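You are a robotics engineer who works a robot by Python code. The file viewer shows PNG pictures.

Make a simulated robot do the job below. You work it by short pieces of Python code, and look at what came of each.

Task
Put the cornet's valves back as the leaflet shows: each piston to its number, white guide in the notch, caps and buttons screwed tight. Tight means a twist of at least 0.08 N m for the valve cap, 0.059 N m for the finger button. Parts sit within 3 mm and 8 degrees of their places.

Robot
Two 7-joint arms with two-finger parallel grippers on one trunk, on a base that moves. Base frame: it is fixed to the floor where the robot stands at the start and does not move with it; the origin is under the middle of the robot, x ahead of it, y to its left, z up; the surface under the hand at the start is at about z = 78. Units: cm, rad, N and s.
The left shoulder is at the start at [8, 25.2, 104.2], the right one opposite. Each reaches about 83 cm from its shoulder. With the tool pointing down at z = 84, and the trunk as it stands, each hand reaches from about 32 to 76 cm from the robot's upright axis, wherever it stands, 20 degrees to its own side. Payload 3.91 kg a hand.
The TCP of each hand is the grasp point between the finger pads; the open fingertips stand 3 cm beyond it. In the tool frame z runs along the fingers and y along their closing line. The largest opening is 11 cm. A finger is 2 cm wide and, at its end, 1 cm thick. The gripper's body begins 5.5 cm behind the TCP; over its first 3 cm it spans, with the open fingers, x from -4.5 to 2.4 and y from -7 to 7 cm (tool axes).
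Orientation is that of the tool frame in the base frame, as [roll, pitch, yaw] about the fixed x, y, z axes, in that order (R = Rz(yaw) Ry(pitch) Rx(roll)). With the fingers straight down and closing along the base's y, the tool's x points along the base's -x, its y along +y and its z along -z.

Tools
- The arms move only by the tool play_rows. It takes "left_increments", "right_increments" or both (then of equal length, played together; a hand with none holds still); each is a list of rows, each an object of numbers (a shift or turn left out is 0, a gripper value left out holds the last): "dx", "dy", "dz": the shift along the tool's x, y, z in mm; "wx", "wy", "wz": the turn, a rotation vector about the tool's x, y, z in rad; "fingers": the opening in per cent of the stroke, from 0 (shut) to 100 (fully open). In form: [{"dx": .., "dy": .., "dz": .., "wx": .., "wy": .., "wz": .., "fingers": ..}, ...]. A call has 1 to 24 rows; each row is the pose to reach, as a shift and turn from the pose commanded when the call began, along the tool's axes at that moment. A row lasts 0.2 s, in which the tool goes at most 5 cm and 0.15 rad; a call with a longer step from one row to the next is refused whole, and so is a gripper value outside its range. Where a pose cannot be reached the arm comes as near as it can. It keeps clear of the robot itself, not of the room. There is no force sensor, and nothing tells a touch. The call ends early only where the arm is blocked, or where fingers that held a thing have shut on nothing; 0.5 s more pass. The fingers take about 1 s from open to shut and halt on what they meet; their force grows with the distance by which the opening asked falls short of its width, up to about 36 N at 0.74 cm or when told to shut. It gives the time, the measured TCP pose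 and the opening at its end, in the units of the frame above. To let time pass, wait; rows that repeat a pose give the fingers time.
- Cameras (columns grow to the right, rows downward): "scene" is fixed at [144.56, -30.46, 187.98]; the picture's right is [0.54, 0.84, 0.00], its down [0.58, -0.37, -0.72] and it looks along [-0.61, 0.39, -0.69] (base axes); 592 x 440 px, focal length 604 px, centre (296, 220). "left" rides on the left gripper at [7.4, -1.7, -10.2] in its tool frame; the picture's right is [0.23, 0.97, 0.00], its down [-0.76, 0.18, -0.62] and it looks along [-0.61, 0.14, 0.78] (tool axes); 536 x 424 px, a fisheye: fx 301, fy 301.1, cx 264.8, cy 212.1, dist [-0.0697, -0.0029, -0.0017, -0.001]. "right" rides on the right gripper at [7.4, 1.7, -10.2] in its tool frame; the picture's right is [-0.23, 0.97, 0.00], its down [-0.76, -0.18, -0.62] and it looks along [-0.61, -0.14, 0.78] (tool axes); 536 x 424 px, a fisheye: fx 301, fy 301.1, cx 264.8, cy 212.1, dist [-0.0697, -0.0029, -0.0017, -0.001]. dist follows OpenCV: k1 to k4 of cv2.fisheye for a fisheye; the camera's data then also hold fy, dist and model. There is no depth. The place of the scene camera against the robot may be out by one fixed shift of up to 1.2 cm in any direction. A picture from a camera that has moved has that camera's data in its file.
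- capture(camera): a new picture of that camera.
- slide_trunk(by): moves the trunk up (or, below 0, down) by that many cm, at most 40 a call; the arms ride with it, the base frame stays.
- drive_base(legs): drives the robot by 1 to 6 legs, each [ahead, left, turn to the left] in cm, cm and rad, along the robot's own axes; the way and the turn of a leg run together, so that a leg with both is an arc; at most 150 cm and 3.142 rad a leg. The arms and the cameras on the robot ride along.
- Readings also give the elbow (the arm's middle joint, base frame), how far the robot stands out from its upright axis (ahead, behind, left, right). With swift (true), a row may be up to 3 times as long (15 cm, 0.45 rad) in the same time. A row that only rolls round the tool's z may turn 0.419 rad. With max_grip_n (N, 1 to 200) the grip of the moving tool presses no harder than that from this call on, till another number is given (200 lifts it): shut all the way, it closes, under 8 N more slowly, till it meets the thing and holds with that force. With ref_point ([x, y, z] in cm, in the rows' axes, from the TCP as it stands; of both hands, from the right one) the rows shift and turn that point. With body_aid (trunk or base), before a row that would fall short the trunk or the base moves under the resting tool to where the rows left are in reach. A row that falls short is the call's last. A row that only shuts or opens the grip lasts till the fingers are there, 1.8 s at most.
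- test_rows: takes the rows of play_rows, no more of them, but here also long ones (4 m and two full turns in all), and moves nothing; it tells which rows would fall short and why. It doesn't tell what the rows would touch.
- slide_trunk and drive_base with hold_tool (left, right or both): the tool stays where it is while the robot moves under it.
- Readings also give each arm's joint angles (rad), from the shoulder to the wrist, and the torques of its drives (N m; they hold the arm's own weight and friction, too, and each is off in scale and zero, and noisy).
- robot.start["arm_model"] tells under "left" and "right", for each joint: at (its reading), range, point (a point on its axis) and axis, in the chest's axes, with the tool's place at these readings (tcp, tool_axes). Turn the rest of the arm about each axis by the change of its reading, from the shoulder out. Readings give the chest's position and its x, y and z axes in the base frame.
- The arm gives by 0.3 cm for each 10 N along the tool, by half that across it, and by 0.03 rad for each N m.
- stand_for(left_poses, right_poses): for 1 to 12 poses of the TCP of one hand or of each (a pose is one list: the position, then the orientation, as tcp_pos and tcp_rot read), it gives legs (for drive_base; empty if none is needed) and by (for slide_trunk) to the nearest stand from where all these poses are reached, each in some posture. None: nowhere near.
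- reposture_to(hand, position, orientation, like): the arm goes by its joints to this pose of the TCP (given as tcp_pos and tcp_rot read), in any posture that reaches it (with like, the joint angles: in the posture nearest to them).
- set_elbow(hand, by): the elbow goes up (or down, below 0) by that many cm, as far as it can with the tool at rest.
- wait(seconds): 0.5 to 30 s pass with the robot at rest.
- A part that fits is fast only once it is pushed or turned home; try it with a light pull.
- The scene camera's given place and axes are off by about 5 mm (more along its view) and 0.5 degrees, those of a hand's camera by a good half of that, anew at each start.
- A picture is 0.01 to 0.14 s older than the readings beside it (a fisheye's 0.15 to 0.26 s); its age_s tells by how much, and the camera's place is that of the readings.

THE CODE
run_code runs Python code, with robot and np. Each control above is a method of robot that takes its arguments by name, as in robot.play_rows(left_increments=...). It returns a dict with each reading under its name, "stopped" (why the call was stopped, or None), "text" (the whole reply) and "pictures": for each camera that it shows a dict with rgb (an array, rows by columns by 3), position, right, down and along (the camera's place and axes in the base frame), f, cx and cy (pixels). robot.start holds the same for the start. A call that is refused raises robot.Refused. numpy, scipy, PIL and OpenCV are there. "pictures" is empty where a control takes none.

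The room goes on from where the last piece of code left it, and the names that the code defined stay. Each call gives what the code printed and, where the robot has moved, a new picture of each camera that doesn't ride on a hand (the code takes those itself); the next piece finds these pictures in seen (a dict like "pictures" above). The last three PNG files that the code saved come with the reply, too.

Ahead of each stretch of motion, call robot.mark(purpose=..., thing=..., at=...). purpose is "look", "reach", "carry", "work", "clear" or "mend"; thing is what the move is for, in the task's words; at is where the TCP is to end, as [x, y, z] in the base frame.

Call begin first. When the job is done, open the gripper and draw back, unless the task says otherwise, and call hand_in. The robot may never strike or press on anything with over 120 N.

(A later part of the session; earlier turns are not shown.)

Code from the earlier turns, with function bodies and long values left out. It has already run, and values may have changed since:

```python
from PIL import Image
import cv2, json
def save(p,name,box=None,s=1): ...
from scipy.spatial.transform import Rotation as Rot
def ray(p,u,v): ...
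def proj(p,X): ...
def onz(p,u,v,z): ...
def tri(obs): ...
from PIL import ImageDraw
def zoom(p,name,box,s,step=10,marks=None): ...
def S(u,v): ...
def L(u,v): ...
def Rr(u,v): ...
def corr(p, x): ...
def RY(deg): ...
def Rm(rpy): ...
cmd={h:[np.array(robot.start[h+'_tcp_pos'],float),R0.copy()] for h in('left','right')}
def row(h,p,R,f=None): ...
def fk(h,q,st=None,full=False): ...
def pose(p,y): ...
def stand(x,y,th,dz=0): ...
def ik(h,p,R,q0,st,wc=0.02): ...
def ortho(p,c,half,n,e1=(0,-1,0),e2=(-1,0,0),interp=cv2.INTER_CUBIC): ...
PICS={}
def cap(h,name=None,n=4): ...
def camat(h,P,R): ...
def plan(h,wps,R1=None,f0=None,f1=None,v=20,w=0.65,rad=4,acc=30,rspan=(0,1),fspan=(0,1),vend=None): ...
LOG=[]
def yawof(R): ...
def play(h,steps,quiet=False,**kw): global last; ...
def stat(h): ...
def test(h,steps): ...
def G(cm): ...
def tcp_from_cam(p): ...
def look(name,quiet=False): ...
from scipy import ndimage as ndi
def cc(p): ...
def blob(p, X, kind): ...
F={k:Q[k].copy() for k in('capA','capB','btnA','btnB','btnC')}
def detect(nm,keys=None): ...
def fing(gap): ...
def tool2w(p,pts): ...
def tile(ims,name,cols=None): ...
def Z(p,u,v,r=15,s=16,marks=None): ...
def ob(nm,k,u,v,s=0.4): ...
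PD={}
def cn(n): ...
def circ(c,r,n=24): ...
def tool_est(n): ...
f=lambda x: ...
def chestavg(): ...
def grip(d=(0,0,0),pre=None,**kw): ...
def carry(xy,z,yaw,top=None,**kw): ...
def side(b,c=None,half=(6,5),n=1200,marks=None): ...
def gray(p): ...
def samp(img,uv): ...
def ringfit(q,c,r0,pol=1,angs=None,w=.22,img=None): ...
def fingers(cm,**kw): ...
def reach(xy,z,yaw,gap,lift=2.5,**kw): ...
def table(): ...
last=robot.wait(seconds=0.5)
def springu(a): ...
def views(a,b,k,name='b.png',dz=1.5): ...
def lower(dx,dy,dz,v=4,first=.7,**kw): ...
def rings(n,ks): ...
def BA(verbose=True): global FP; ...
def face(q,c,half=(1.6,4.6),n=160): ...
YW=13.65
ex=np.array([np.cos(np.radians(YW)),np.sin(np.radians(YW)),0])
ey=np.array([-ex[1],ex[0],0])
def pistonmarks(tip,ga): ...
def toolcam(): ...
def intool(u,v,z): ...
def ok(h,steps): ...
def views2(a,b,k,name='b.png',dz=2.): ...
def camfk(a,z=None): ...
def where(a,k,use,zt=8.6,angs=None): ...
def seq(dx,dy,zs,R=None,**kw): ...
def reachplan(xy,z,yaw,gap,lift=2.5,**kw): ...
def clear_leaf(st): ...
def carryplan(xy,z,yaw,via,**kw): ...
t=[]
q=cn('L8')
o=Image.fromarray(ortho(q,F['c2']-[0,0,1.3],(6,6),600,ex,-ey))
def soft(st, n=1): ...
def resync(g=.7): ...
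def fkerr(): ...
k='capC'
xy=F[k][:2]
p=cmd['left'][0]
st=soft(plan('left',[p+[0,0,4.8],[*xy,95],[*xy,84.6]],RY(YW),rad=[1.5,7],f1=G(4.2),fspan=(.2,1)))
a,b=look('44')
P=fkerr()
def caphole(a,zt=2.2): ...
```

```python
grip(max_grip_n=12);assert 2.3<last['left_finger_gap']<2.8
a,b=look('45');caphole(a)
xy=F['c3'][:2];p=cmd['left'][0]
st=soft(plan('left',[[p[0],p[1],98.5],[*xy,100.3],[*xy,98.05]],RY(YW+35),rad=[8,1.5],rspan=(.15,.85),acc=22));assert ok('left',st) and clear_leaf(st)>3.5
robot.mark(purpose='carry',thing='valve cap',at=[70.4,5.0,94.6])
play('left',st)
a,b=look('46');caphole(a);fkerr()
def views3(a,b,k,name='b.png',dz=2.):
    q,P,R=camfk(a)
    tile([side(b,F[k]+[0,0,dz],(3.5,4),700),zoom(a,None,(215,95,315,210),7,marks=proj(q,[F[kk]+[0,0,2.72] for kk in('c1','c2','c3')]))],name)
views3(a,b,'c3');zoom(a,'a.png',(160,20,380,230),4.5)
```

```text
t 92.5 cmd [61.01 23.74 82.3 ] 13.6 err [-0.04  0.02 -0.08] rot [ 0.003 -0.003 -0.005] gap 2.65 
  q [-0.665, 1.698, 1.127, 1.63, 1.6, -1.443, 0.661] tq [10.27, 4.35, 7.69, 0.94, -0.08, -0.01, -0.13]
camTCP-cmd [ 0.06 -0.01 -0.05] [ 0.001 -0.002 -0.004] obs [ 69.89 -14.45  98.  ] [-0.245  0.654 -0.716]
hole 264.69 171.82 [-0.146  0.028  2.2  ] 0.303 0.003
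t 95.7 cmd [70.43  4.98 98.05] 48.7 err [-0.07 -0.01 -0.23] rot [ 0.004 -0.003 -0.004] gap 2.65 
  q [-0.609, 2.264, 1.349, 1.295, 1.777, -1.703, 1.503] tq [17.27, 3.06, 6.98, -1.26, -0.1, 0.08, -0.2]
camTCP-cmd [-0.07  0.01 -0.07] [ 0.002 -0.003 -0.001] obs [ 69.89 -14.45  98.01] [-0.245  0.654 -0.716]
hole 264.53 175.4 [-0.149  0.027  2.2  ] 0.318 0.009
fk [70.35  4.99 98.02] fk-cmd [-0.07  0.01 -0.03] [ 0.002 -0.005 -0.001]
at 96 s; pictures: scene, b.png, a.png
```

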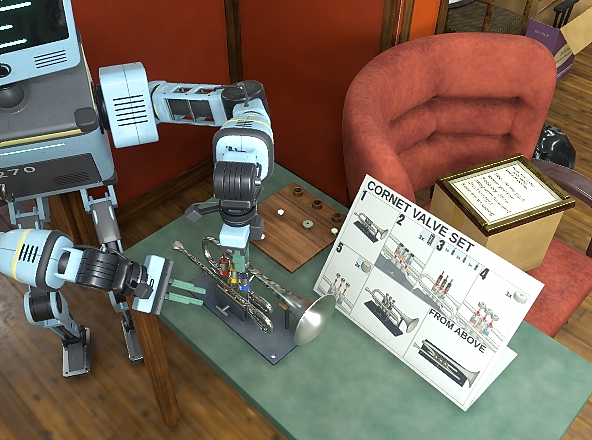

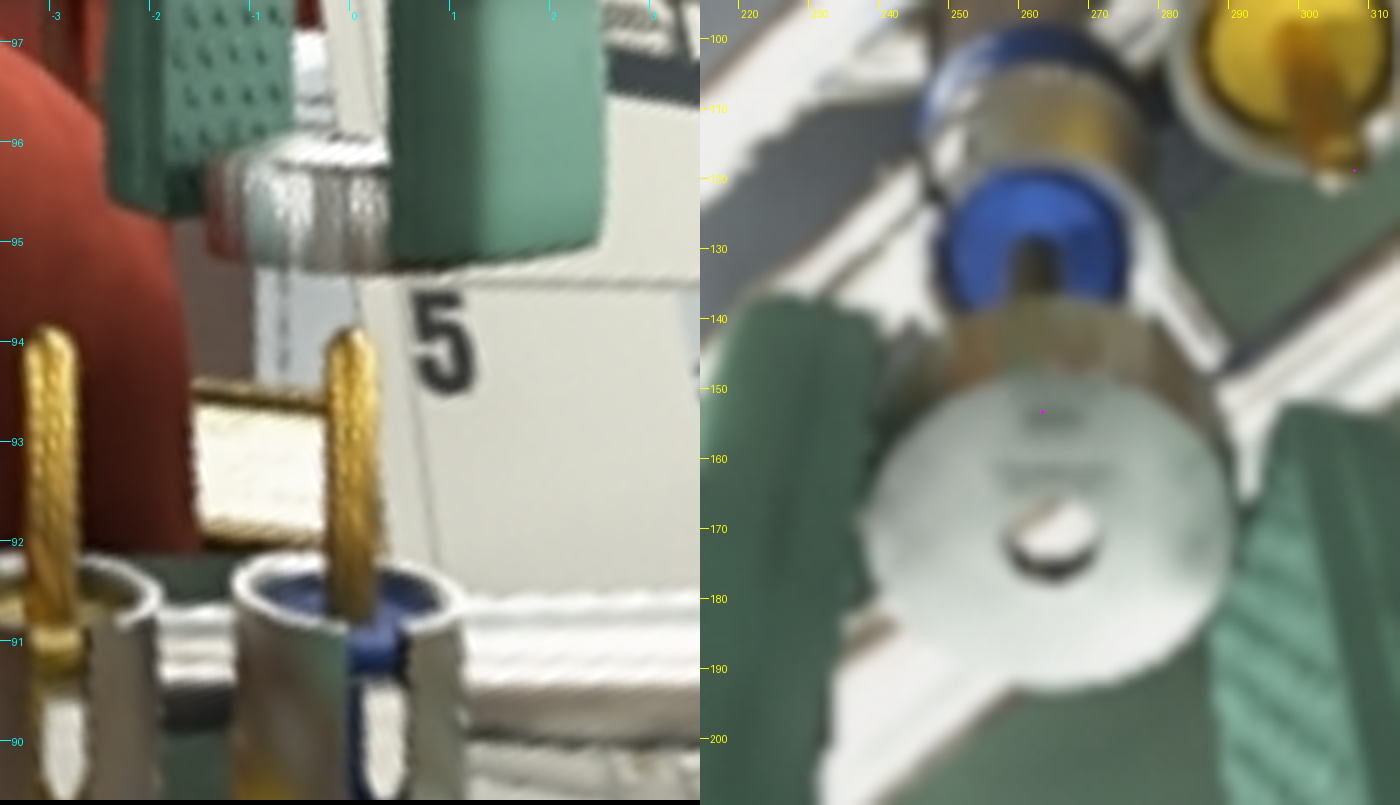

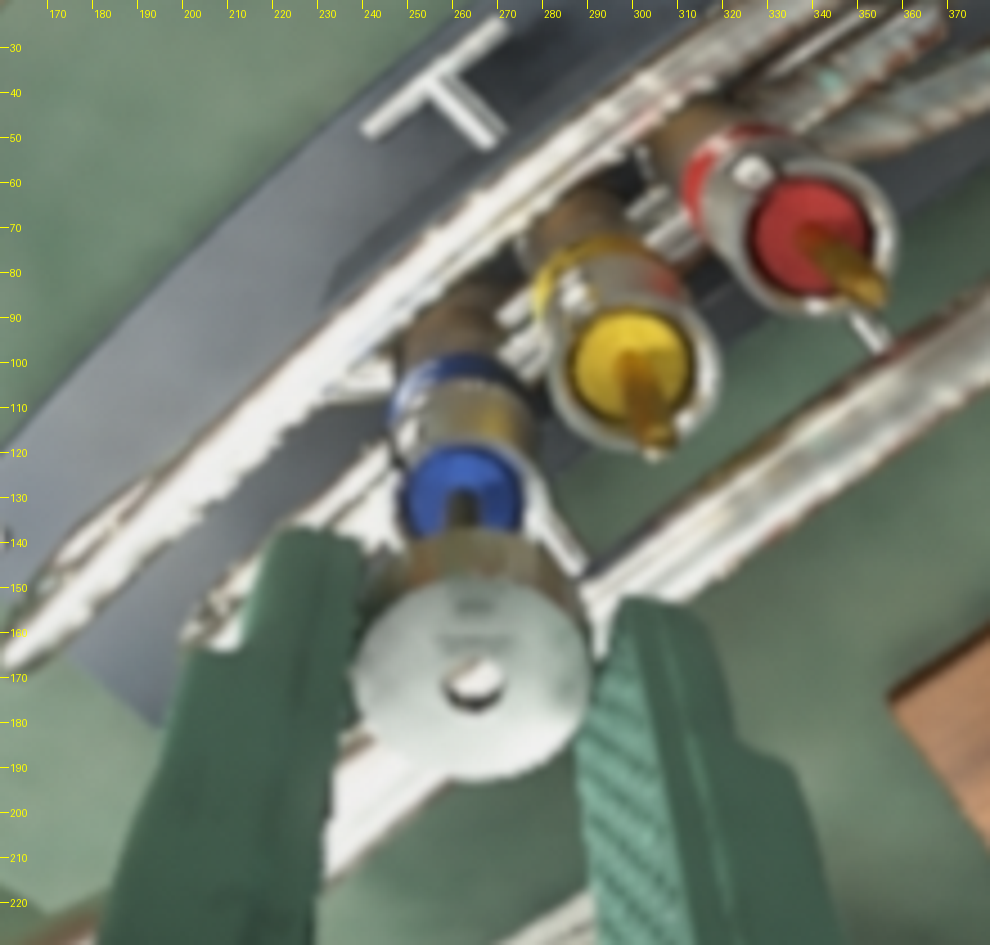

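```python
resync()
seq(.06,-.085,[.2,.55,.95,1.3,1.6,1.9,2.2,2.4,2.45],R=RY(YW+35))
a,b=look('47');fkerr();views3(a,b,'c3')
```

```text
t 97.8 cmd [70.5   4.91 95.6 ] 48.7 err [-0.08  0.07 -0.06] rot [-0.005  0.001 -0.002] gap 2.65 
  q [-0.644, 2.253, 1.332, 1.312, 1.775, -1.653, 1.504] tq [17.55, 2.83, 7.63, -0.06, -0.12, 0.07, -0.13]
camTCP-cmd [-0.03  0.08 -0.08] [-0.006  0.    -0.002] obs [ 69.89 -14.45  98.01] [-0.245  0.654 -0.716]
fk [70.48  4.96 95.54] fk-cmd [-0.02  0.04 -0.06] [-0.005  0.001 -0.002]
at 98 s; pictures: scene, b.png
```

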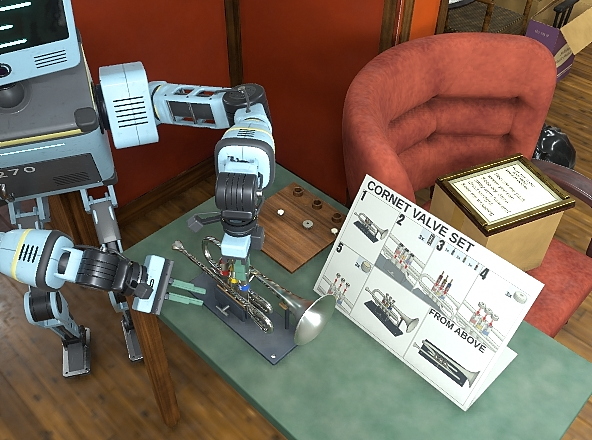

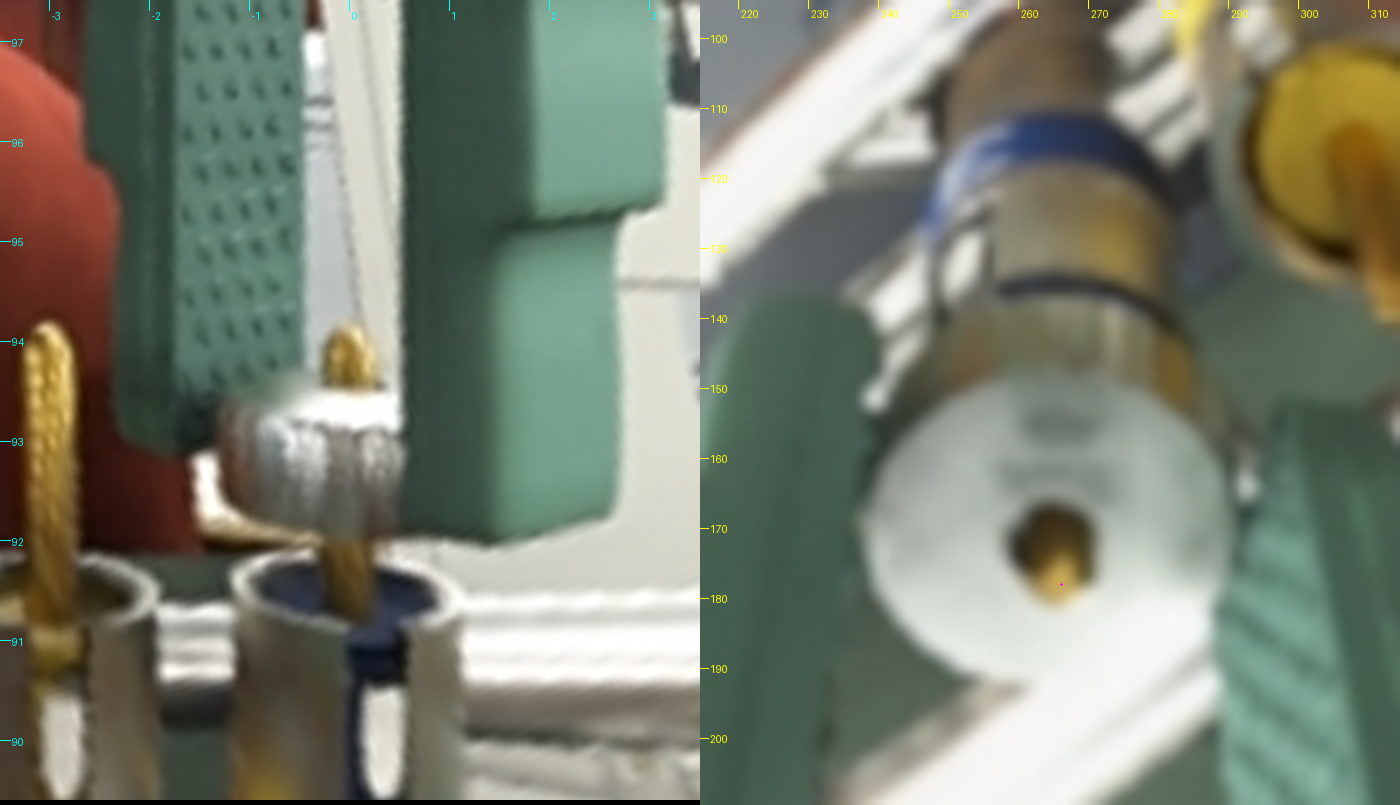

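```python
resync(.5)
seq(-.04,.0,[.3,.6,.85,1.05,1.25,1.4,1.45],R=RY(YW+35))
a,b=look('48');fkerr();views3(a,b,'c3',dz=1)
```

```text
t 99.4 cmd [70.47  4.9  94.15] 48.7 err [-0.09  0.03  0.04] rot [-0.005 -0.003 -0.001] gap 2.67 
  q [-0.658, 2.246, 1.321, 1.328, 1.77, -1.627, 1.51] tq [14.07, 2.56, 5.57, -0.1, -0.05, 0.33, -0.05]
camTCP-cmd [-0.12  0.05  0.25] [-0.006 -0.    -0.   ] obs [ 69.86 -14.45  98.03] [-0.245  0.654 -0.716]
fk [70.44  4.93 94.35] fk-cmd [-0.03  0.03  0.2 ] [-0.005  0.    -0.002]
at 99 s; pictures: scene, b.png
```

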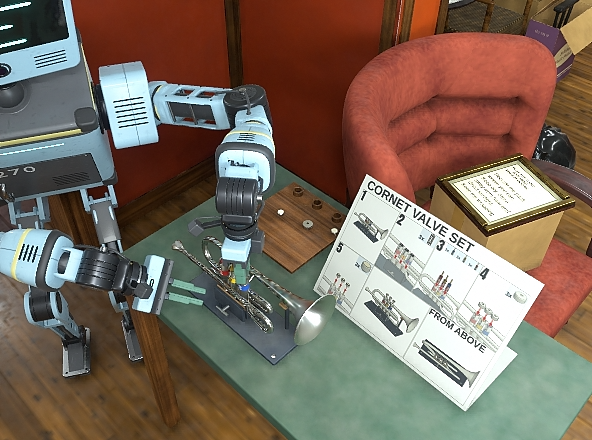

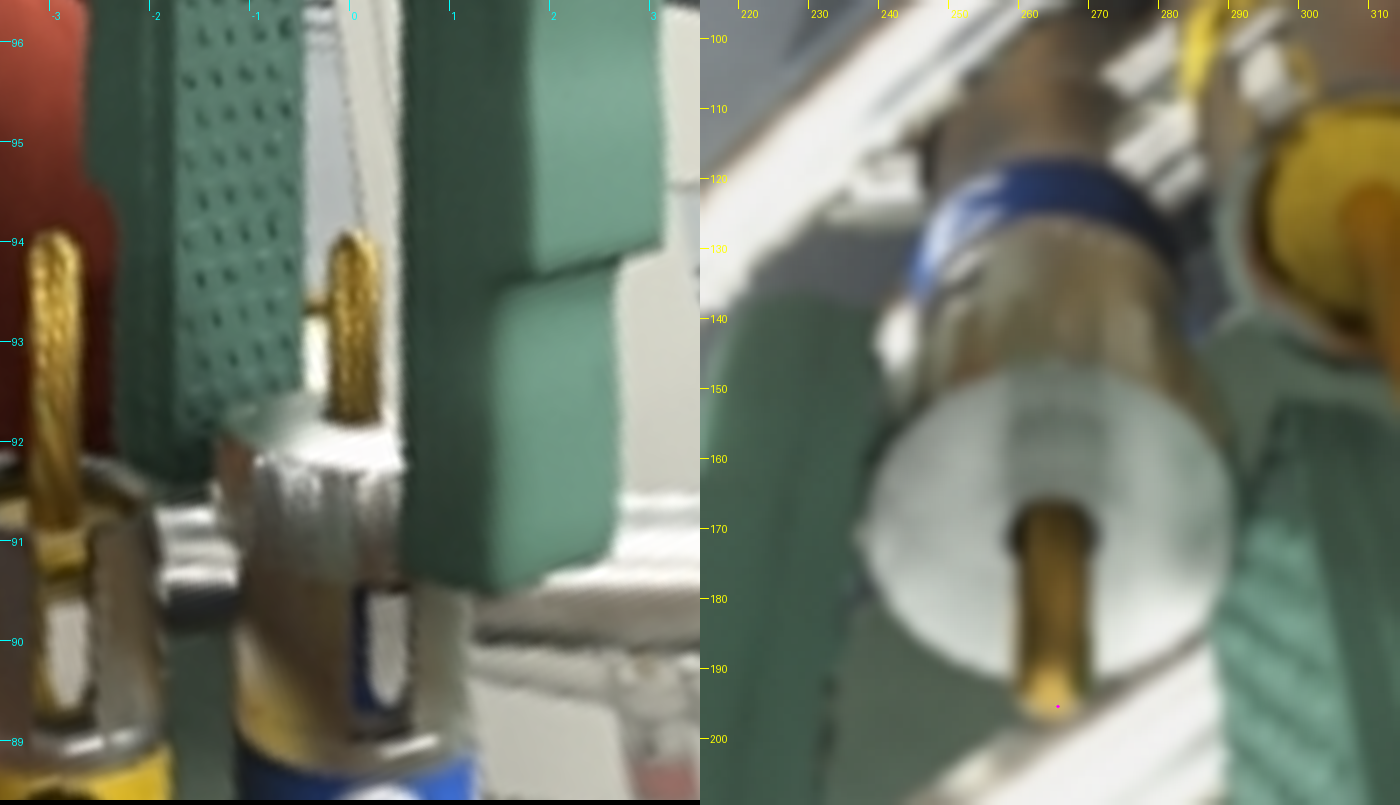

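```python
def turn(to,step=13,dz=0,f=None,quiet=False,**kw):
    y0=yawof(cmd['left'][1]);p=cmd['left'][0]
    if dz:step=min(step,7.2)
    n=max(2,int(np.ceil(abs(to-y0)/step))+1);w=np.ones(n);w[0]=.6;w[-1]=.4;s=np.cumsum(w)/w.sum()
    play('left',[(p+[0,0,dz*t],RY(y0+(to-y0)*t),f) for t in s],quiet=quiet,**kw)
_ref=None
def obscam(b):
    global _ref
    q=dict(cn('R2'));c=F['c2']-[0,0,3.9]
    if _ref is None:_ref=ortho(q,c,(4.3,1.2),344,ex,(0,0,-1)).astype(np.float32)
    q['rgb']=b['rgb'];o=ortho(q,c,(4.3,1.2),344,ex,(0,0,-1)).astype(np.float32)
    sat=lambda x:((x.max(2)-x.min(2))/(x.max(2)+20)).astype(np.float32)
    W=np.eye(2,3,dtype=np.float32)
    try:_,W=cv2.findTransformECC(sat(_ref),sat(o),W,cv2.MOTION_TRANSLATION,(3,60,1e-5),None,5)
    except cv2.error:print('no reg')
    q['position']=q['position']-W[0,2]/40*ex+[0,0,W[1,2]/40];return q
def side(b,c=None,half=(6,5),n=1200,marks=None):
    c=np.array(F['c2'] if c is None else c,float);q=obscam(b)
    o=Image.fromarray(ortho(q,c,half,n,ex,(0,0,-1)));d=ImageDraw.Draw(o);s=(n-1)/(2*half[0])
    for i in np.arange(-int(half[0]),half[0]):d.line([(i+half[0])*s,0,(i+half[0])*s,10],fill='cyan');d.text(((i+half[0])*s+2,10),'%g'%i,fill='cyan')
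    for i in np.arange(np.ceil(c[2]-half[1]),c[2]+half[1]):Y=(c[2]-i+half[1])*s;d.line([0,Y,10,Y],fill='cyan');d.text((12,Y-5),'%g'%i,fill='cyan')
    if marks is not None:
        for m in marks:
            dd=m-q['position'];X=q['position']+dd*((c-q['position'])@ey)/(dd@ey)-c;u=(X@ex+half[0])*s;v=(half[1]-X[2])*s
            d.ellipse([u-1.2,v-1.2,u+1.2,v+1.2],fill='magenta')
    return o
robot.mark(purpose='work',thing='valve cap',at=cmd['left'][0].round(1).tolist())
turn(YW-38)
a,b=look('49');fkerr();views3(a,b,'c3',dz=1)
print(np.mean([l[3]['left_joint torques'][6] for l in LOG[:-2]]),np.std([l[3]['left_joint torques'][6] for l in LOG[:-2]]))
```

```text
t 101.2 cmd [70.47  4.9  94.15] -24.3 err [-0.05  0.05  0.07] rot [-0.     0.001  0.002] gap 2.64 
  q [-0.675, 2.244, 1.354, 1.325, 1.751, -1.648, 0.243] tq [16.1, 4.18, 6.4, -0.7, -0.01, 0.49, -0.19]
camTCP-cmd [-0.04  0.07  0.09] [0.001 0.004 0.003] obs [ 69.95 -14.4   98.07] [-0.244  0.653 -0.716]
fk [70.44  5.07 94.52] fk-cmd [-0.03  0.17  0.37] [0.001 0.001 0.005]
-0.13479166666666667 0.039790575901280385
at 101 s; pictures: scene, b.png
```

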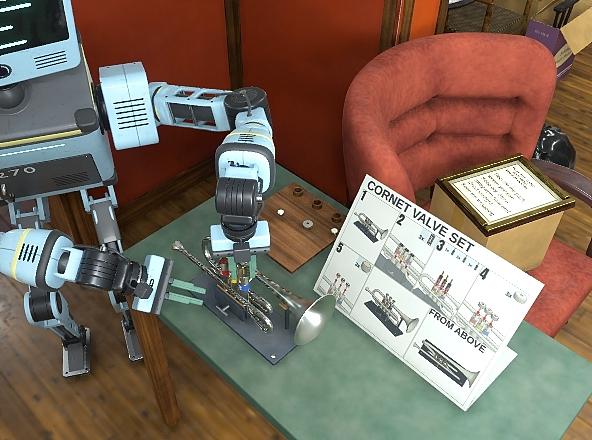

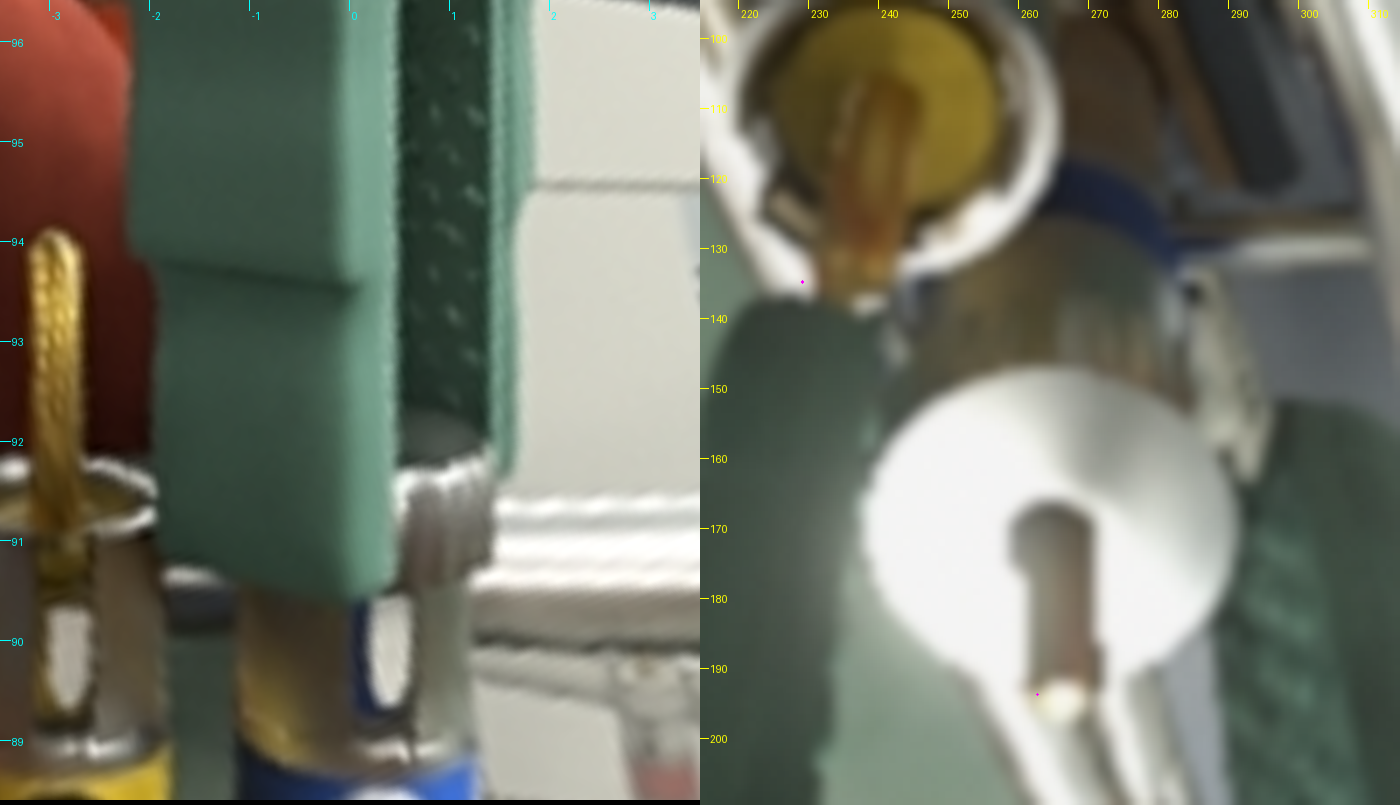

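```python
def ramp(y0,y1,step):
    n=max(2,int(np.ceil(abs(y1-y0)/step))+1);w=np.ones(n);w[0]=.6;w[-1]=.4
    return y0+(y1-y0)*np.cumsum(w)/w.sum()
def stroke(hi,lo,op,push=.15,d=(0,0,0),stepf=15,stepb=22,**kw):
    p0,R=cmd['left'];y0=yawof(R);p=p0+np.array(d);pu=p+[0,0,push]
    st=[(p0,R,G(op))]
    yb=ramp(y0+6,hi,stepb);st+=[(pu,RY(y0+6),None)]+[(pu,RY(y),None) for y in yb]+[(pu,RY(hi),0)]
    st+=[(p,RY(hi-6),None)]+[(p,RY(y),None) for y in ramp(hi-6,lo,stepf)]
    play('left',st,quiet=True,**kw)
    P,R=fk('left',last['left_joint angles'],chestavg());t=last['left_joint torques']
    print('t',last['clock'],'twist %.2f'%(-(t[6]+.135)),'gap',last['left_finger_gap'],'fk-cmd',(P-p).round(2),Rot.from_matrix(R@cmd['left'][1].T).as_rotvec().round(3),'q',last['left_joint angles'],'tq',t)
    return -(t[6]+.135)
ims=[];ims2=[]
for i in range(3):
    tw=stroke(YW+37,YW-38,3.4);a,b=look('50_%d'%i,True)
    ims.append(side(b,F['c3']+[0,0,.5],(2.2,2.6),440));ims2.append(zoom(a,None,(230,125,300,205),6.28))
    if tw>.13:break
tile(ims+ims2,'a.png',len(ims))
```

```text
t 105.6 twist -0.05 gap 2.6 fk-cmd [0.01 0.07 0.11] [-0.001  0.006  0.001] q [-0.686, 2.246, 1.363, 1.321, 1.749, -1.649, 0.239] tq [17.13, 3.81, 6.96, -0.14, 0.04, 0.43, -0.09]
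t 110.4 twist 0.04 gap 2.67 fk-cmd [-0.02  0.11 -0.31] [0.004 0.007 0.002] q [-0.709, 2.243, 1.388, 1.325, 1.73, -1.656, 0.244] tq [16.56, 3.3, 7.02, 0.05, -0.07, 0.77, -0.17]
t 115.0 twist -0.02 gap 2.62 fk-cmd [ 0.    0.07 -0.18] [0.003 0.004 0.006] q [-0.698, 2.244, 1.374, 1.326, 1.737, -1.649, 0.248] tq [17.12, 5.16, 7.34, 0.05, 0.39, 0.62, -0.12]
at 115 s; pictures: scene, a.png
```

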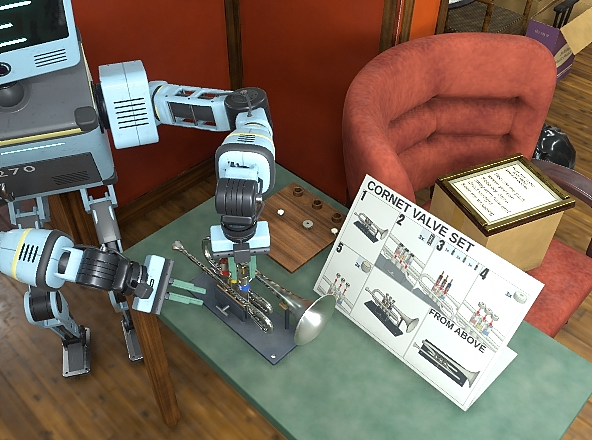

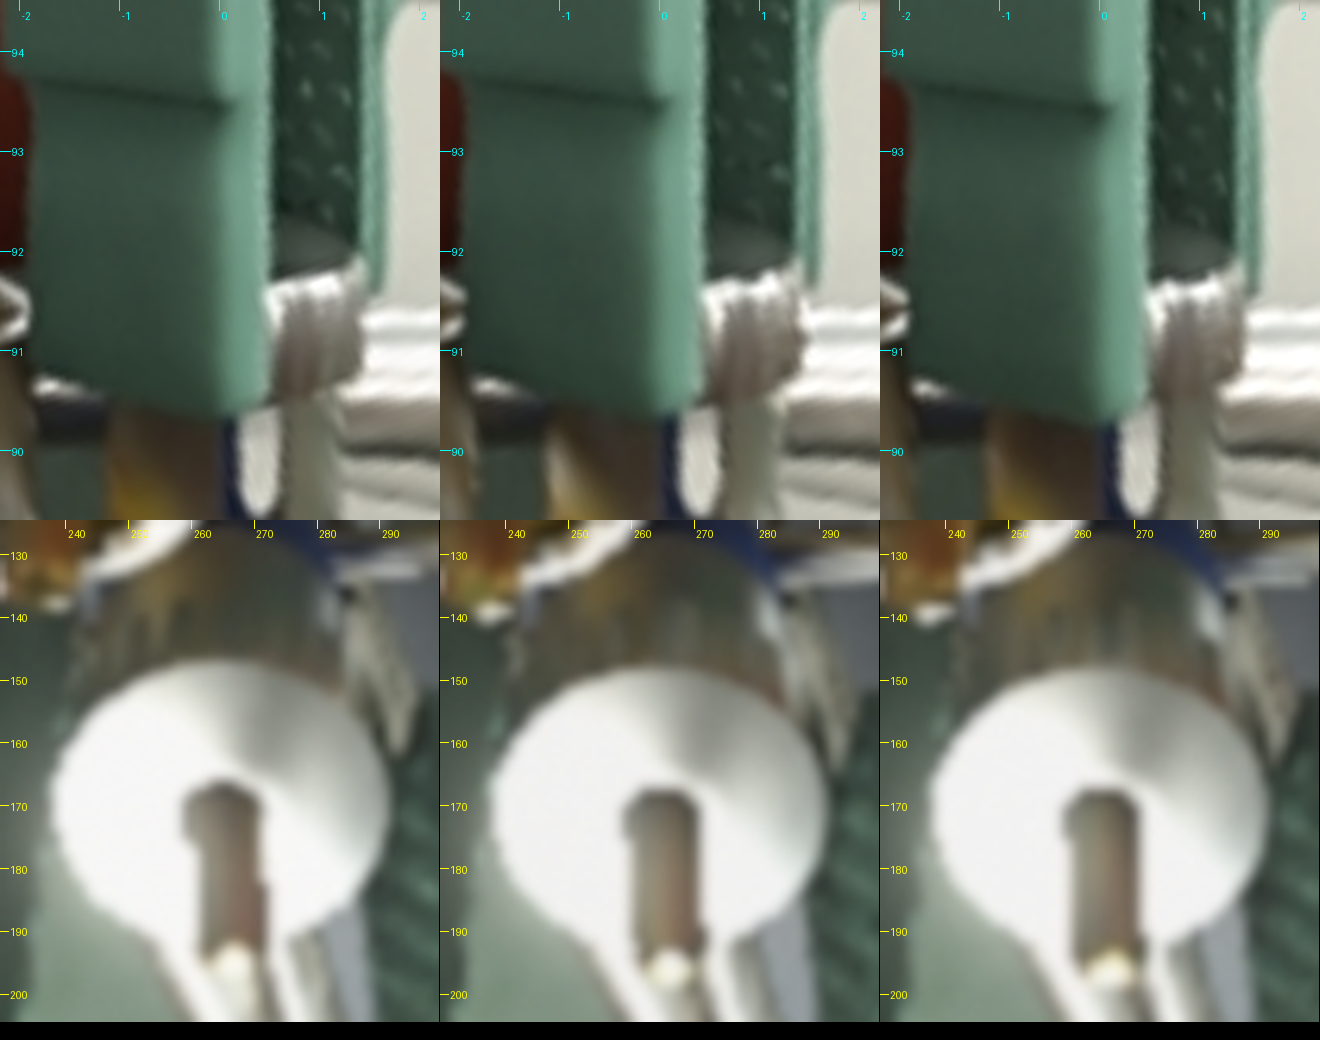

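```python
for l in LOG[-6:]:print(l[3]['chest position'],l[3]['chest axes'][0],l[3]['robot x, y, heading'],l[3]['left_tcp_pos'],l[3]['right_tcp_pos'])
def strokes(k,n,hi,lo,op,tag,thr=.13,dz=.5,**kw):
    global a,b
    ims=[];ims2=[]
    for i in range(n):
        tw=stroke(hi,lo,op,**kw);a,b=look(tag+'_%d'%i,True)
        ims.append(side(b,F[k]+[0,0,dz],(2.2,2.6),330));ims2.append(zoom(a,None,(230,125,300,205),4.7))
        if tw>thr:break
    tile(ims+ims2,'a.png',len(ims))
strokes('c3',3,YW+37,YW-38,3.4,'51',d=(0,0,-.02))
```

```text
[9.23, -20.24, 105.27] [0.8085, -0.2066, -0.551] [2.76, -18.59, -0.252] [70.42, 4.98, 95.54] [67.13, -6.06, 89.07]
[9.19, -20.25, 105.28] [0.8088, -0.2065, -0.5507] [2.76, -18.59, -0.252] [70.38, 4.93, 94.19] [67.1, -6.06, 89.09]
[9.15, -20.33, 105.12] [0.8079, -0.2063, -0.5521] [2.76, -18.59, -0.252] [70.42, 4.95, 94.22] [67.08, -6.06, 89.11]
[9.27, -20.44, 105.27] [0.8084, -0.2065, -0.5512] [2.76, -18.59, -0.252] [70.38, 5.04, 94.29] [67.1, -6.05, 89.09]
[9.19, -20.49, 105.54] [0.8102, -0.2069, -0.5484] [2.76, -18.59, -0.252] [70.32, 4.92, 94.29] [67.08, -6.05, 89.09]
[9.13, -20.26, 105.51] [0.8096, -0.2069, -0.5494] [2.76, -18.59, -0.252] [70.26, 4.89, 94.08] [67.1, -6.03, 89.08]
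t 119.8 twist -0.02 gap 2.64 fk-cmd [0.02 0.02 0.18] [ 0.003 -0.     0.003] q [-0.686, 2.246, 1.365, 1.326, 1.742, -1.648, 0.246] tq [16.13, 4.85, 6.8, 0.58, 0.32, 0.68, -0.12]
t 124.4 twist 0.08 gap 2.59 fk-cmd [-0.01  0.15  0.07] [ 0.003 -0.004  0.007] q [-0.696, 2.239, 1.379, 1.333, 1.731, -1.649, 0.251] tq [17.02, 2.63, 6.47, 0.69, 0.04, 0.15, -0.22]
t 129.0 twist 0.08 gap 2.63 fk-cmd [0.01 0.1  0.15] [0.004 0.002 0.004] q [-0.696, 2.244, 1.379, 1.325, 1.735, -1.655, 0.246] tq [17.56, 3.88, 7.08, -0.54, -0.08, 0.55, -0.22]
at 129 s; pictures: scene, a.png
```

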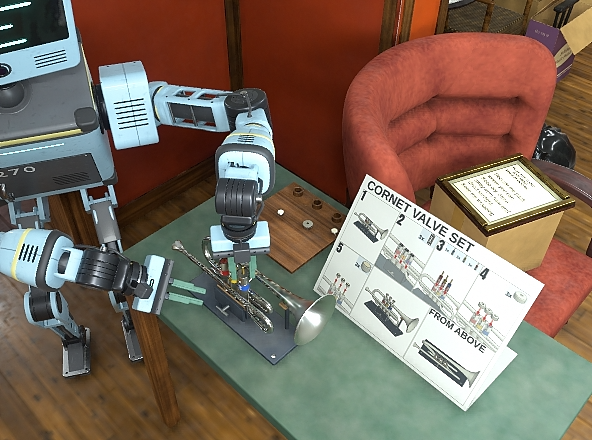

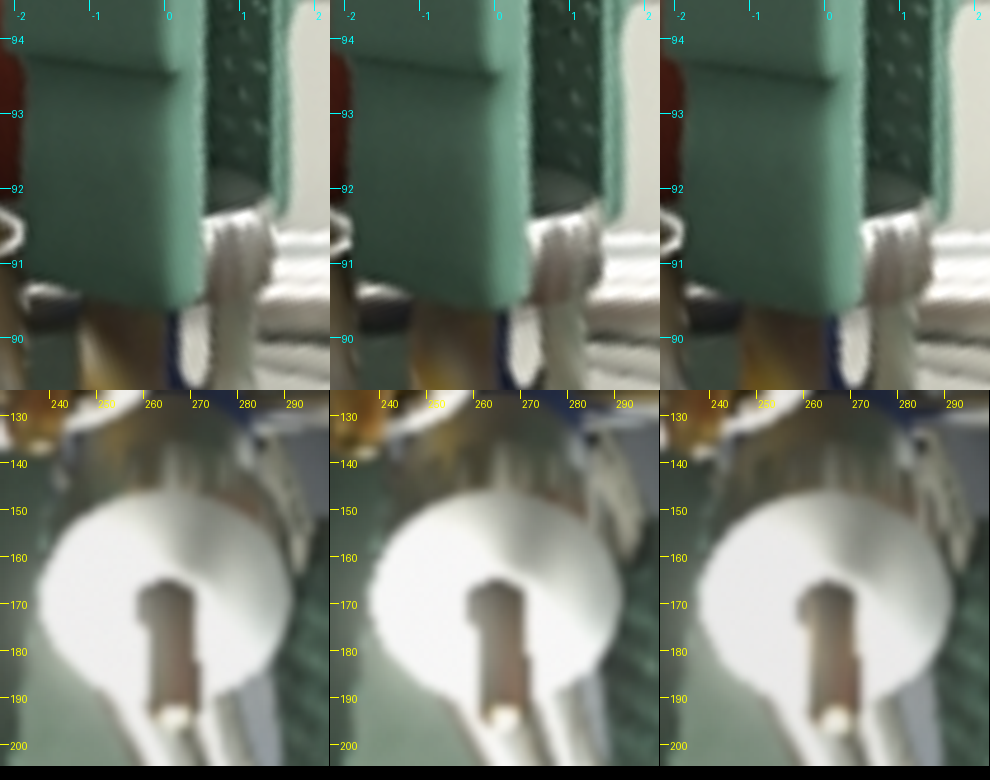

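```python
ns=['49','50_0','50_1','50_2','51_0','51_1','51_2']
def enh(im,g=2.2):
    x=np.array(im).astype(float);return np.clip((x-20)*g,0,255).astype(np.uint8)
tile([enh(zoom(PICS['L'+n],None,(238,130,292,160),6.5)) for n in ns],'a.png',4)
tile([side(PICS['R'+n],F['c3']+.8*ex,(1,1.6),200) for n in ns],'b.png',7)
def twist(n=5):
    global last
    v=[]
    for i in range(n):last=robot.wait(seconds=.5);v.append(last['left_joint torques'])
    v=np.array(v);print('twist',(-(v[:,6]+.135)).round(2),'mean %.3f'%(-(v[:,6].mean()+.135)),v.mean(0).round(2));return -(v[:,6].mean()+.135)
twist(4)
```

```text
twist [ 0.01  0.02 -0.03  0.02] mean 0.008 [17.12  3.89  7.27 -0.37 -0.16  0.66 -0.14]
at 131 s; pictures: scene, a.png, b.png
```

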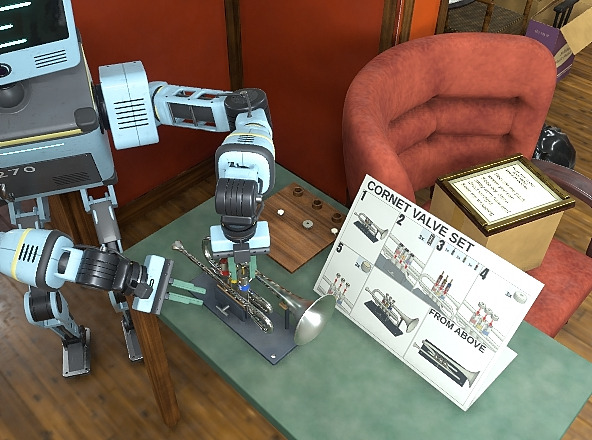

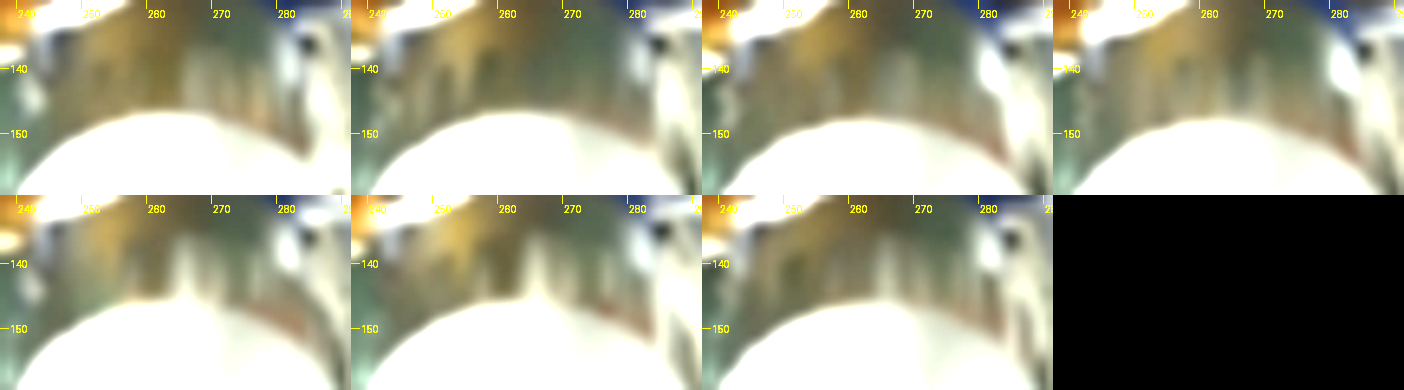

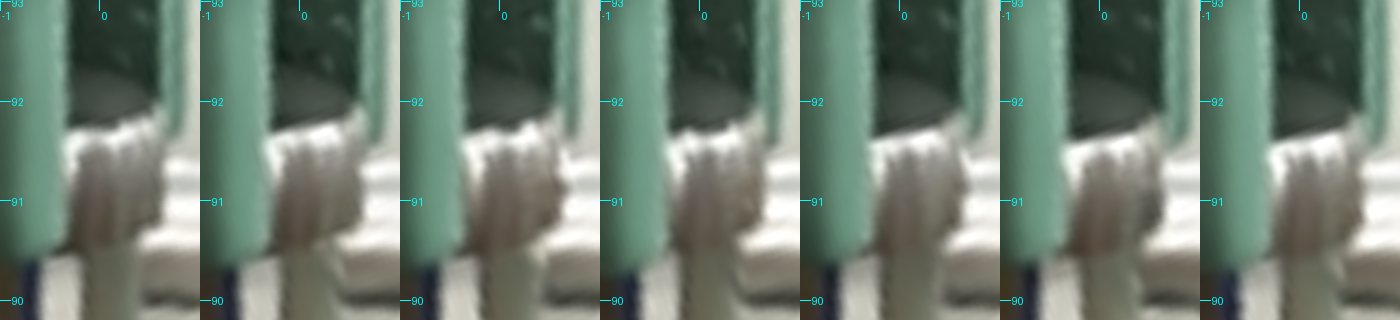

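```python
def force(tq,tq0):
    P,R,pts,axs=fk('left',last['left_joint angles'],last,True);X=P+R@[0,0,2.6]
    J=np.array([np.cross(axs[i],X-pts[i]) for i in range(6)]);w=1/np.array([.4,.4,.25,.3,.08,.08])
    return np.linalg.lstsq(J*w[:,None],(np.array(tq)-tq0)[:6]*w,rcond=None)[0]
TQ0=np.array([17.5,3.1,7.45,-.2,-.08,.02,-.135])
print('before',force([17.12,3.89,7.27,-.37,-.16,.66,-.14],TQ0))
p,R=cmd['left']
play('left',[(p+[0,0,.2],R,None),(p+[0,0,.4],R,None)])
print('pull',force(last['left_joint torques'],TQ0))
a,b=look('52',True)
tile([side(PICS['R51_2'],F['c3']+[0,0,.5],(2.2,2.6),440),side(b,F['c3']+[0,0,.5],(2.2,2.6),440),zoom(PICS['L51_2'],None,(230,125,300,205),6.28),zoom(a,None,(230,125,300,205),6.28)],'a.png',2)
```

```text
before [ 0.026 -0.015 -0.018]
t 131.6 cmd [70.47  4.9  94.49] -24.4 err [ 0.11 -0.01 -0.29] rot [0.004 0.002 0.003] gap 2.63 
  q [-0.695, 2.244, 1.377, 1.328, 1.735, -1.656, 0.248] tq [20.8, 2.95, 8.46, -0.66, -0.05, 0.04, -0.09]
pull [0.    0.002 0.049]
at 132 s; pictures: scene, a.png
```

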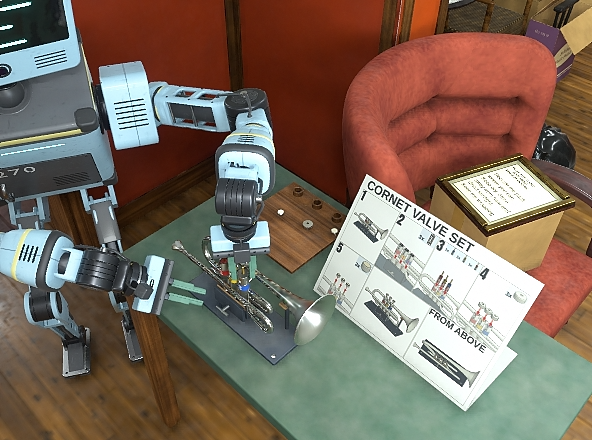

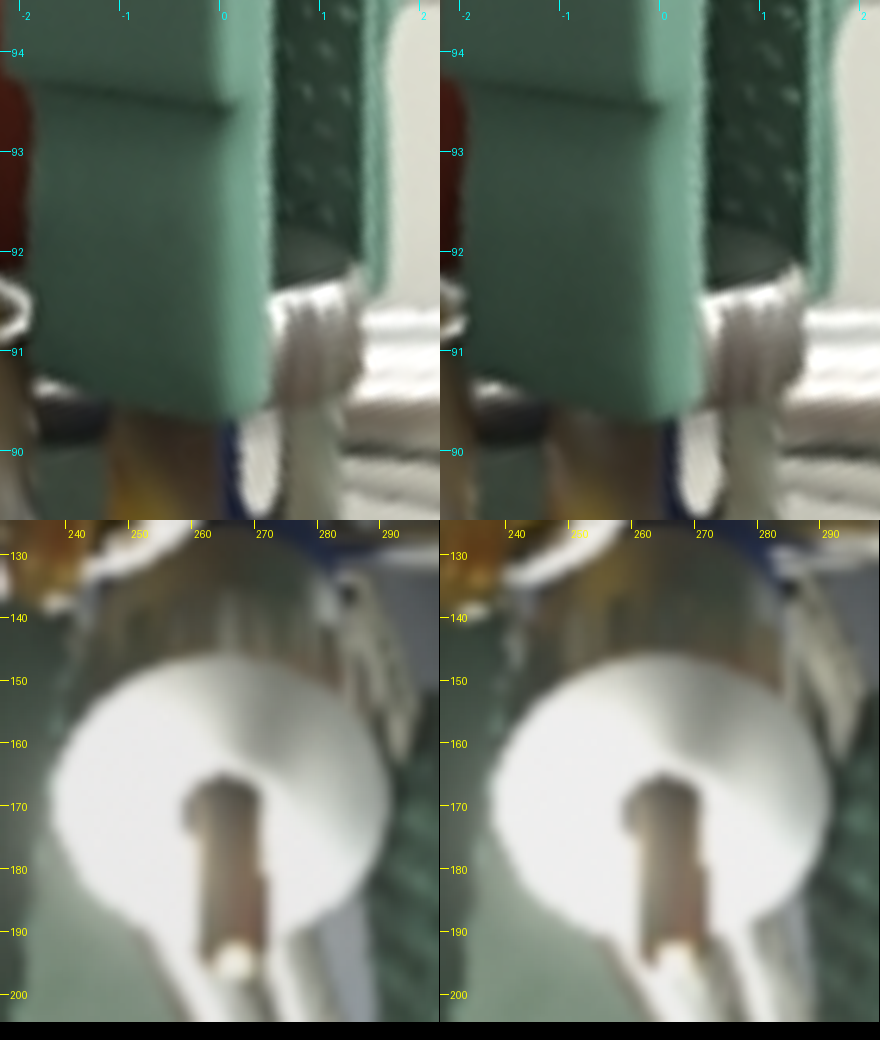

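```python
def regrip(hi,op,d=(0,0,0),**kw):
    p0,R=cmd['left'];y0=yawof(R);p=p0+np.array(d)
    play('left',[(p0,R,G(op)),(p,RY(y0+6),None)]+[(p,RY(y),None) for y in ramp(y0+6,hi,22)]+[(p,RY(hi),0)],**kw)
regrip(YW+37,3.4,d=(-.03,0,-.35),max_grip_n=24)
a0,b0=look('53',True)
turn(YW+22)
a,b=look('54',True)
tile([side(x,F['c3']+[0,0,.2]-.3*ex,(1.4,1.4),560) for x in(b0,b)],'a.png')
```

```text
t 135.0 cmd [70.44  4.9  94.14] 50.6 err [-0.15 -0.05 -0.19] rot [0.004 0.003 0.004] gap 2.59 
  q [-0.668, 2.248, 1.332, 1.328, 1.758, -1.634, 1.555] tq [18.15, 3.76, 7.65, -1.06, -0.13, 0.52, -0.16]
t 135.8 cmd [70.44  4.9  94.14] 35.6 err [-0.16 -0.03 -0.19] rot [0.005 0.002 0.004] gap 2.58 
  q [-0.667, 2.248, 1.328, 1.332, 1.758, -1.634, 1.295] tq [17.74, 3.55, 7.44, -0.65, -0.05, 0.03, -0.13]
at 136 s; pictures: scene, a.png
```

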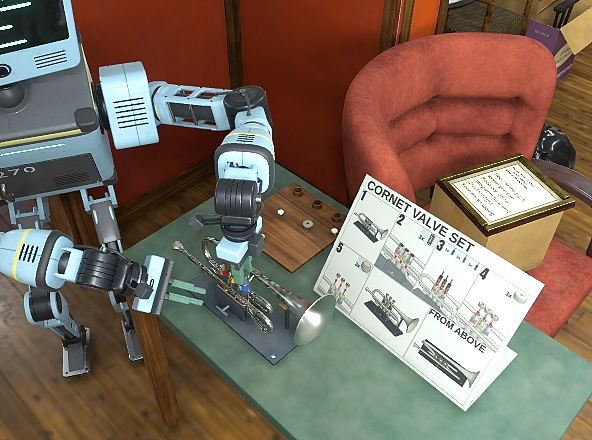

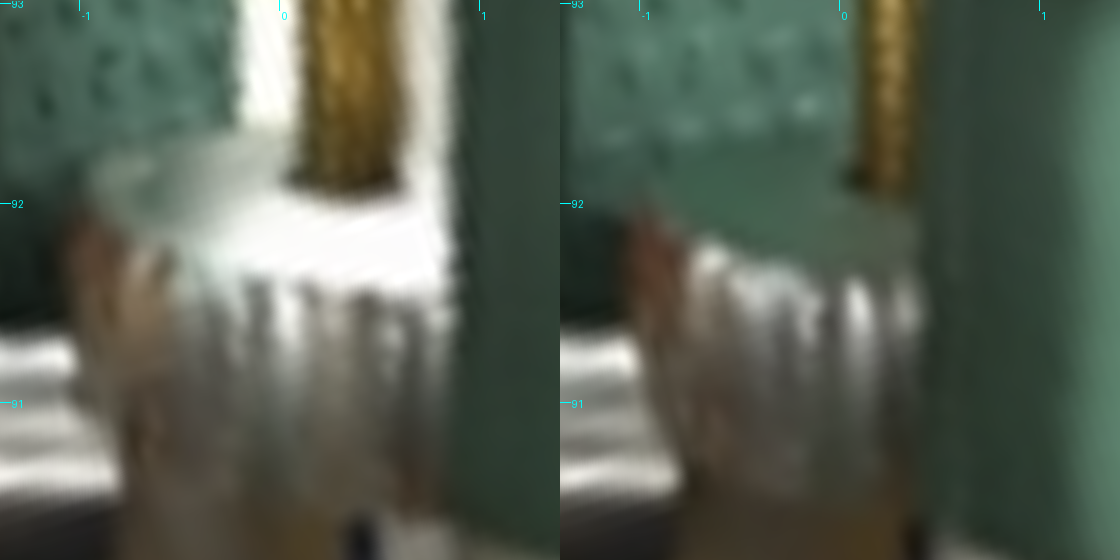

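```python
def prof(b,k,x0,x1,z0,z1,fn,n=200):
    q=dict(cn('R2'));q['rgb']=b['rgb'];c=F[k]+(x0+x1)/2*ex;c[2]=(z0+z1)/2
    o=ortho(q,c,((x1-x0)/2,(z1-z0)/2),int((x1-x0)*n),ex,(0,0,1)).astype(float)
    return np.linspace(z0,z1,o.shape[0]),fn(o).mean(1)
def edge(z,v,pol):
    d=pol*np.gradient(ndi.gaussian_filter1d(v,3));w=np.clip(d-.5*d.max(),0,None);return (w*z).sum()/w.sum()
for n in ns+['52']:
    b_=PICS['R'+n]
    e1=edge(*prof(b_,'c3',.6,1.1,91.3,92.2,lambda o:o.mean(2)),-1)
    e2=edge(*prof(b_,'c3',.6,1.0,88.3,89.1,lambda o:o[...,2]-o[...,0]),-1)
    e3=edge(*prof(b_,'c3',.3,.45,89.15,89.7,lambda o:o.mean(2)),1)
    e4=edge(*prof(b_,'c2',-.1,.15,93.8,94.5,lambda o:o[...,1]),-1)
    print(n,round(e1,3),round(e1-e2,3),round(e1-e3,3),round(e1-e4,3))
```

```text
49 91.718 3.073 2.366 -2.383
50_0 91.775 3.098 2.373 -2.345
50_1 91.727 3.057 2.352 -2.393
50_2 91.716 3.045 2.327 -2.412
51_0 91.697 3.027 2.321 -2.416
51_1 91.698 3.001 2.28 -2.435
51_2 91.697 3.0 2.273 -2.445
52 91.697 2.993 2.274 -2.472
at 136 s; pictures: none, as the robot has not moved
```

```python
def height(b_,k,ref):
    e1=edge(*prof(b_,k,.6,1.1,91.3,92.2,lambda o:o.mean(2)),-1)
    e2=edge(*prof(b_,k,.5,.9,88.3,89.1,lambda o:o.max(2)-o.min(2)),-1)
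    e4=edge(*prof(b_,ref,-.1,.15,93.8,94.5,lambda o:o[...,1]),-1)
    print('  h',round(e1,3),round(e1-e2,3),round(e1-e4,3))
height(PICS['R51_2'],'c3','c2')
turn(YW-38,step=15);a,b=look('55',True);height(b,'c3','c2')
if -(last['left_joint torques'][6]+.135)<.13:
    strokes('c3',1,YW+37,YW-38,3.4,'56',push=.05);height(b,'c3','c2')
```

```text
h 91.697 3.018 -2.445
t 137.2 cmd [70.44  4.9  94.14] -24.4 err [ 0.06  0.22 -0.13] rot [0.004 0.006 0.001] gap 2.58 
  q [-0.7, 2.244, 1.37, 1.326, 1.738, -1.648, 0.246] tq [18.4, 3.63, 7.69, -0.39, -0.11, 0.68, -0.16]
  h 91.69 3.023 -2.453
t 141.6 twist 0.04 gap 2.65 fk-cmd [0.07 0.1  0.43] [ 0.002 -0.004  0.004] q [-0.67, 2.246, 1.347, 1.326, 1.751, -1.642, 0.244] tq [16.75, 2.84, 6.71, 0.18, 0.03, 0.15, -0.18]
  h 91.623 2.975 -2.484
at 142 s; pictures: scene, a.png
```

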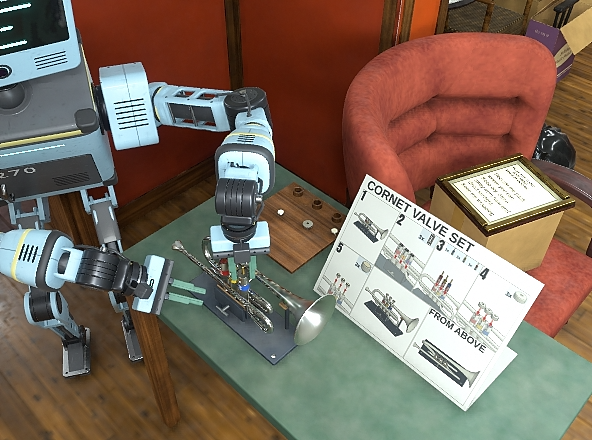

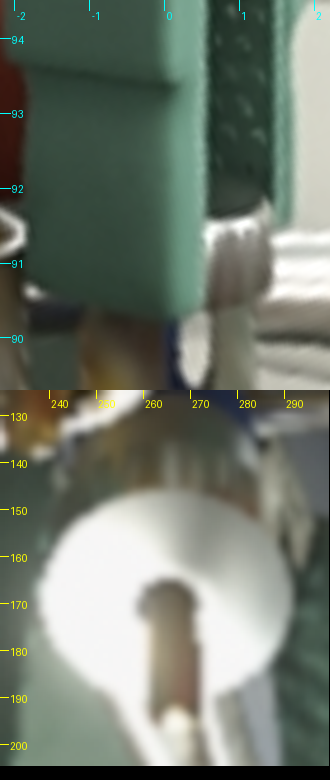

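```python
def strokes(k,n,hi,lo,op,tag,thr=.13,dz=.5,ref='c2',**kw):
    global a,b
    ims=[];ims2=[]
    for i in range(n):
        tw=stroke(hi,lo,op,**kw);a,b=look(tag+'_%d'%i,True)
        if ref:height(b,k,ref)
        ims.append(side(b,F[k]+[0,0,dz],(2.2,2.6),330));ims2.append(zoom(a,None,(230,125,300,205),4.7))
        if tw>thr:break
    tile(ims[-4:]+ims2[-4:],'a.png',len(ims[-4:]))
strokes('c3',3,YW+37,YW-38,3.4,'57',push=.05,d=(0,0,-.01))
```

```text
t 146.1 twist -0.02 gap 2.55 fk-cmd [0.04 0.07 0.55] [ 0.001 -0.003 -0.002] q [-0.67, 2.246, 1.351, 1.326, 1.751, -1.646, 0.239] tq [16.19, 3.61, 6.33, 1.15, 0.46, 0.08, -0.12]
  h 91.621 2.952 -2.498
t 150.3 twist -0.02 gap 2.64 fk-cmd [ 0.06  0.12 -0.28] [0.    0.004 0.001] q [-0.698, 2.243, 1.37, 1.325, 1.74, -1.644, 0.241] tq [18.51, 3.7, 7.24, -0.84, -0.06, 0.47, -0.12]
  h 91.618 2.968 -2.506
t 154.7 twist 0.18 gap 2.57 fk-cmd [ 0.01  0.06 -0.07] [ 0.004 -0.001  0.008] q [-0.688, 2.243, 1.361, 1.332, 1.74, -1.642, 0.253] tq [18.24, 4.1, 7.15, 0.63, 0.45, 0.05, -0.32]
  h 91.619 2.899 -2.563
at 155 s; pictures: scene, a.png
```

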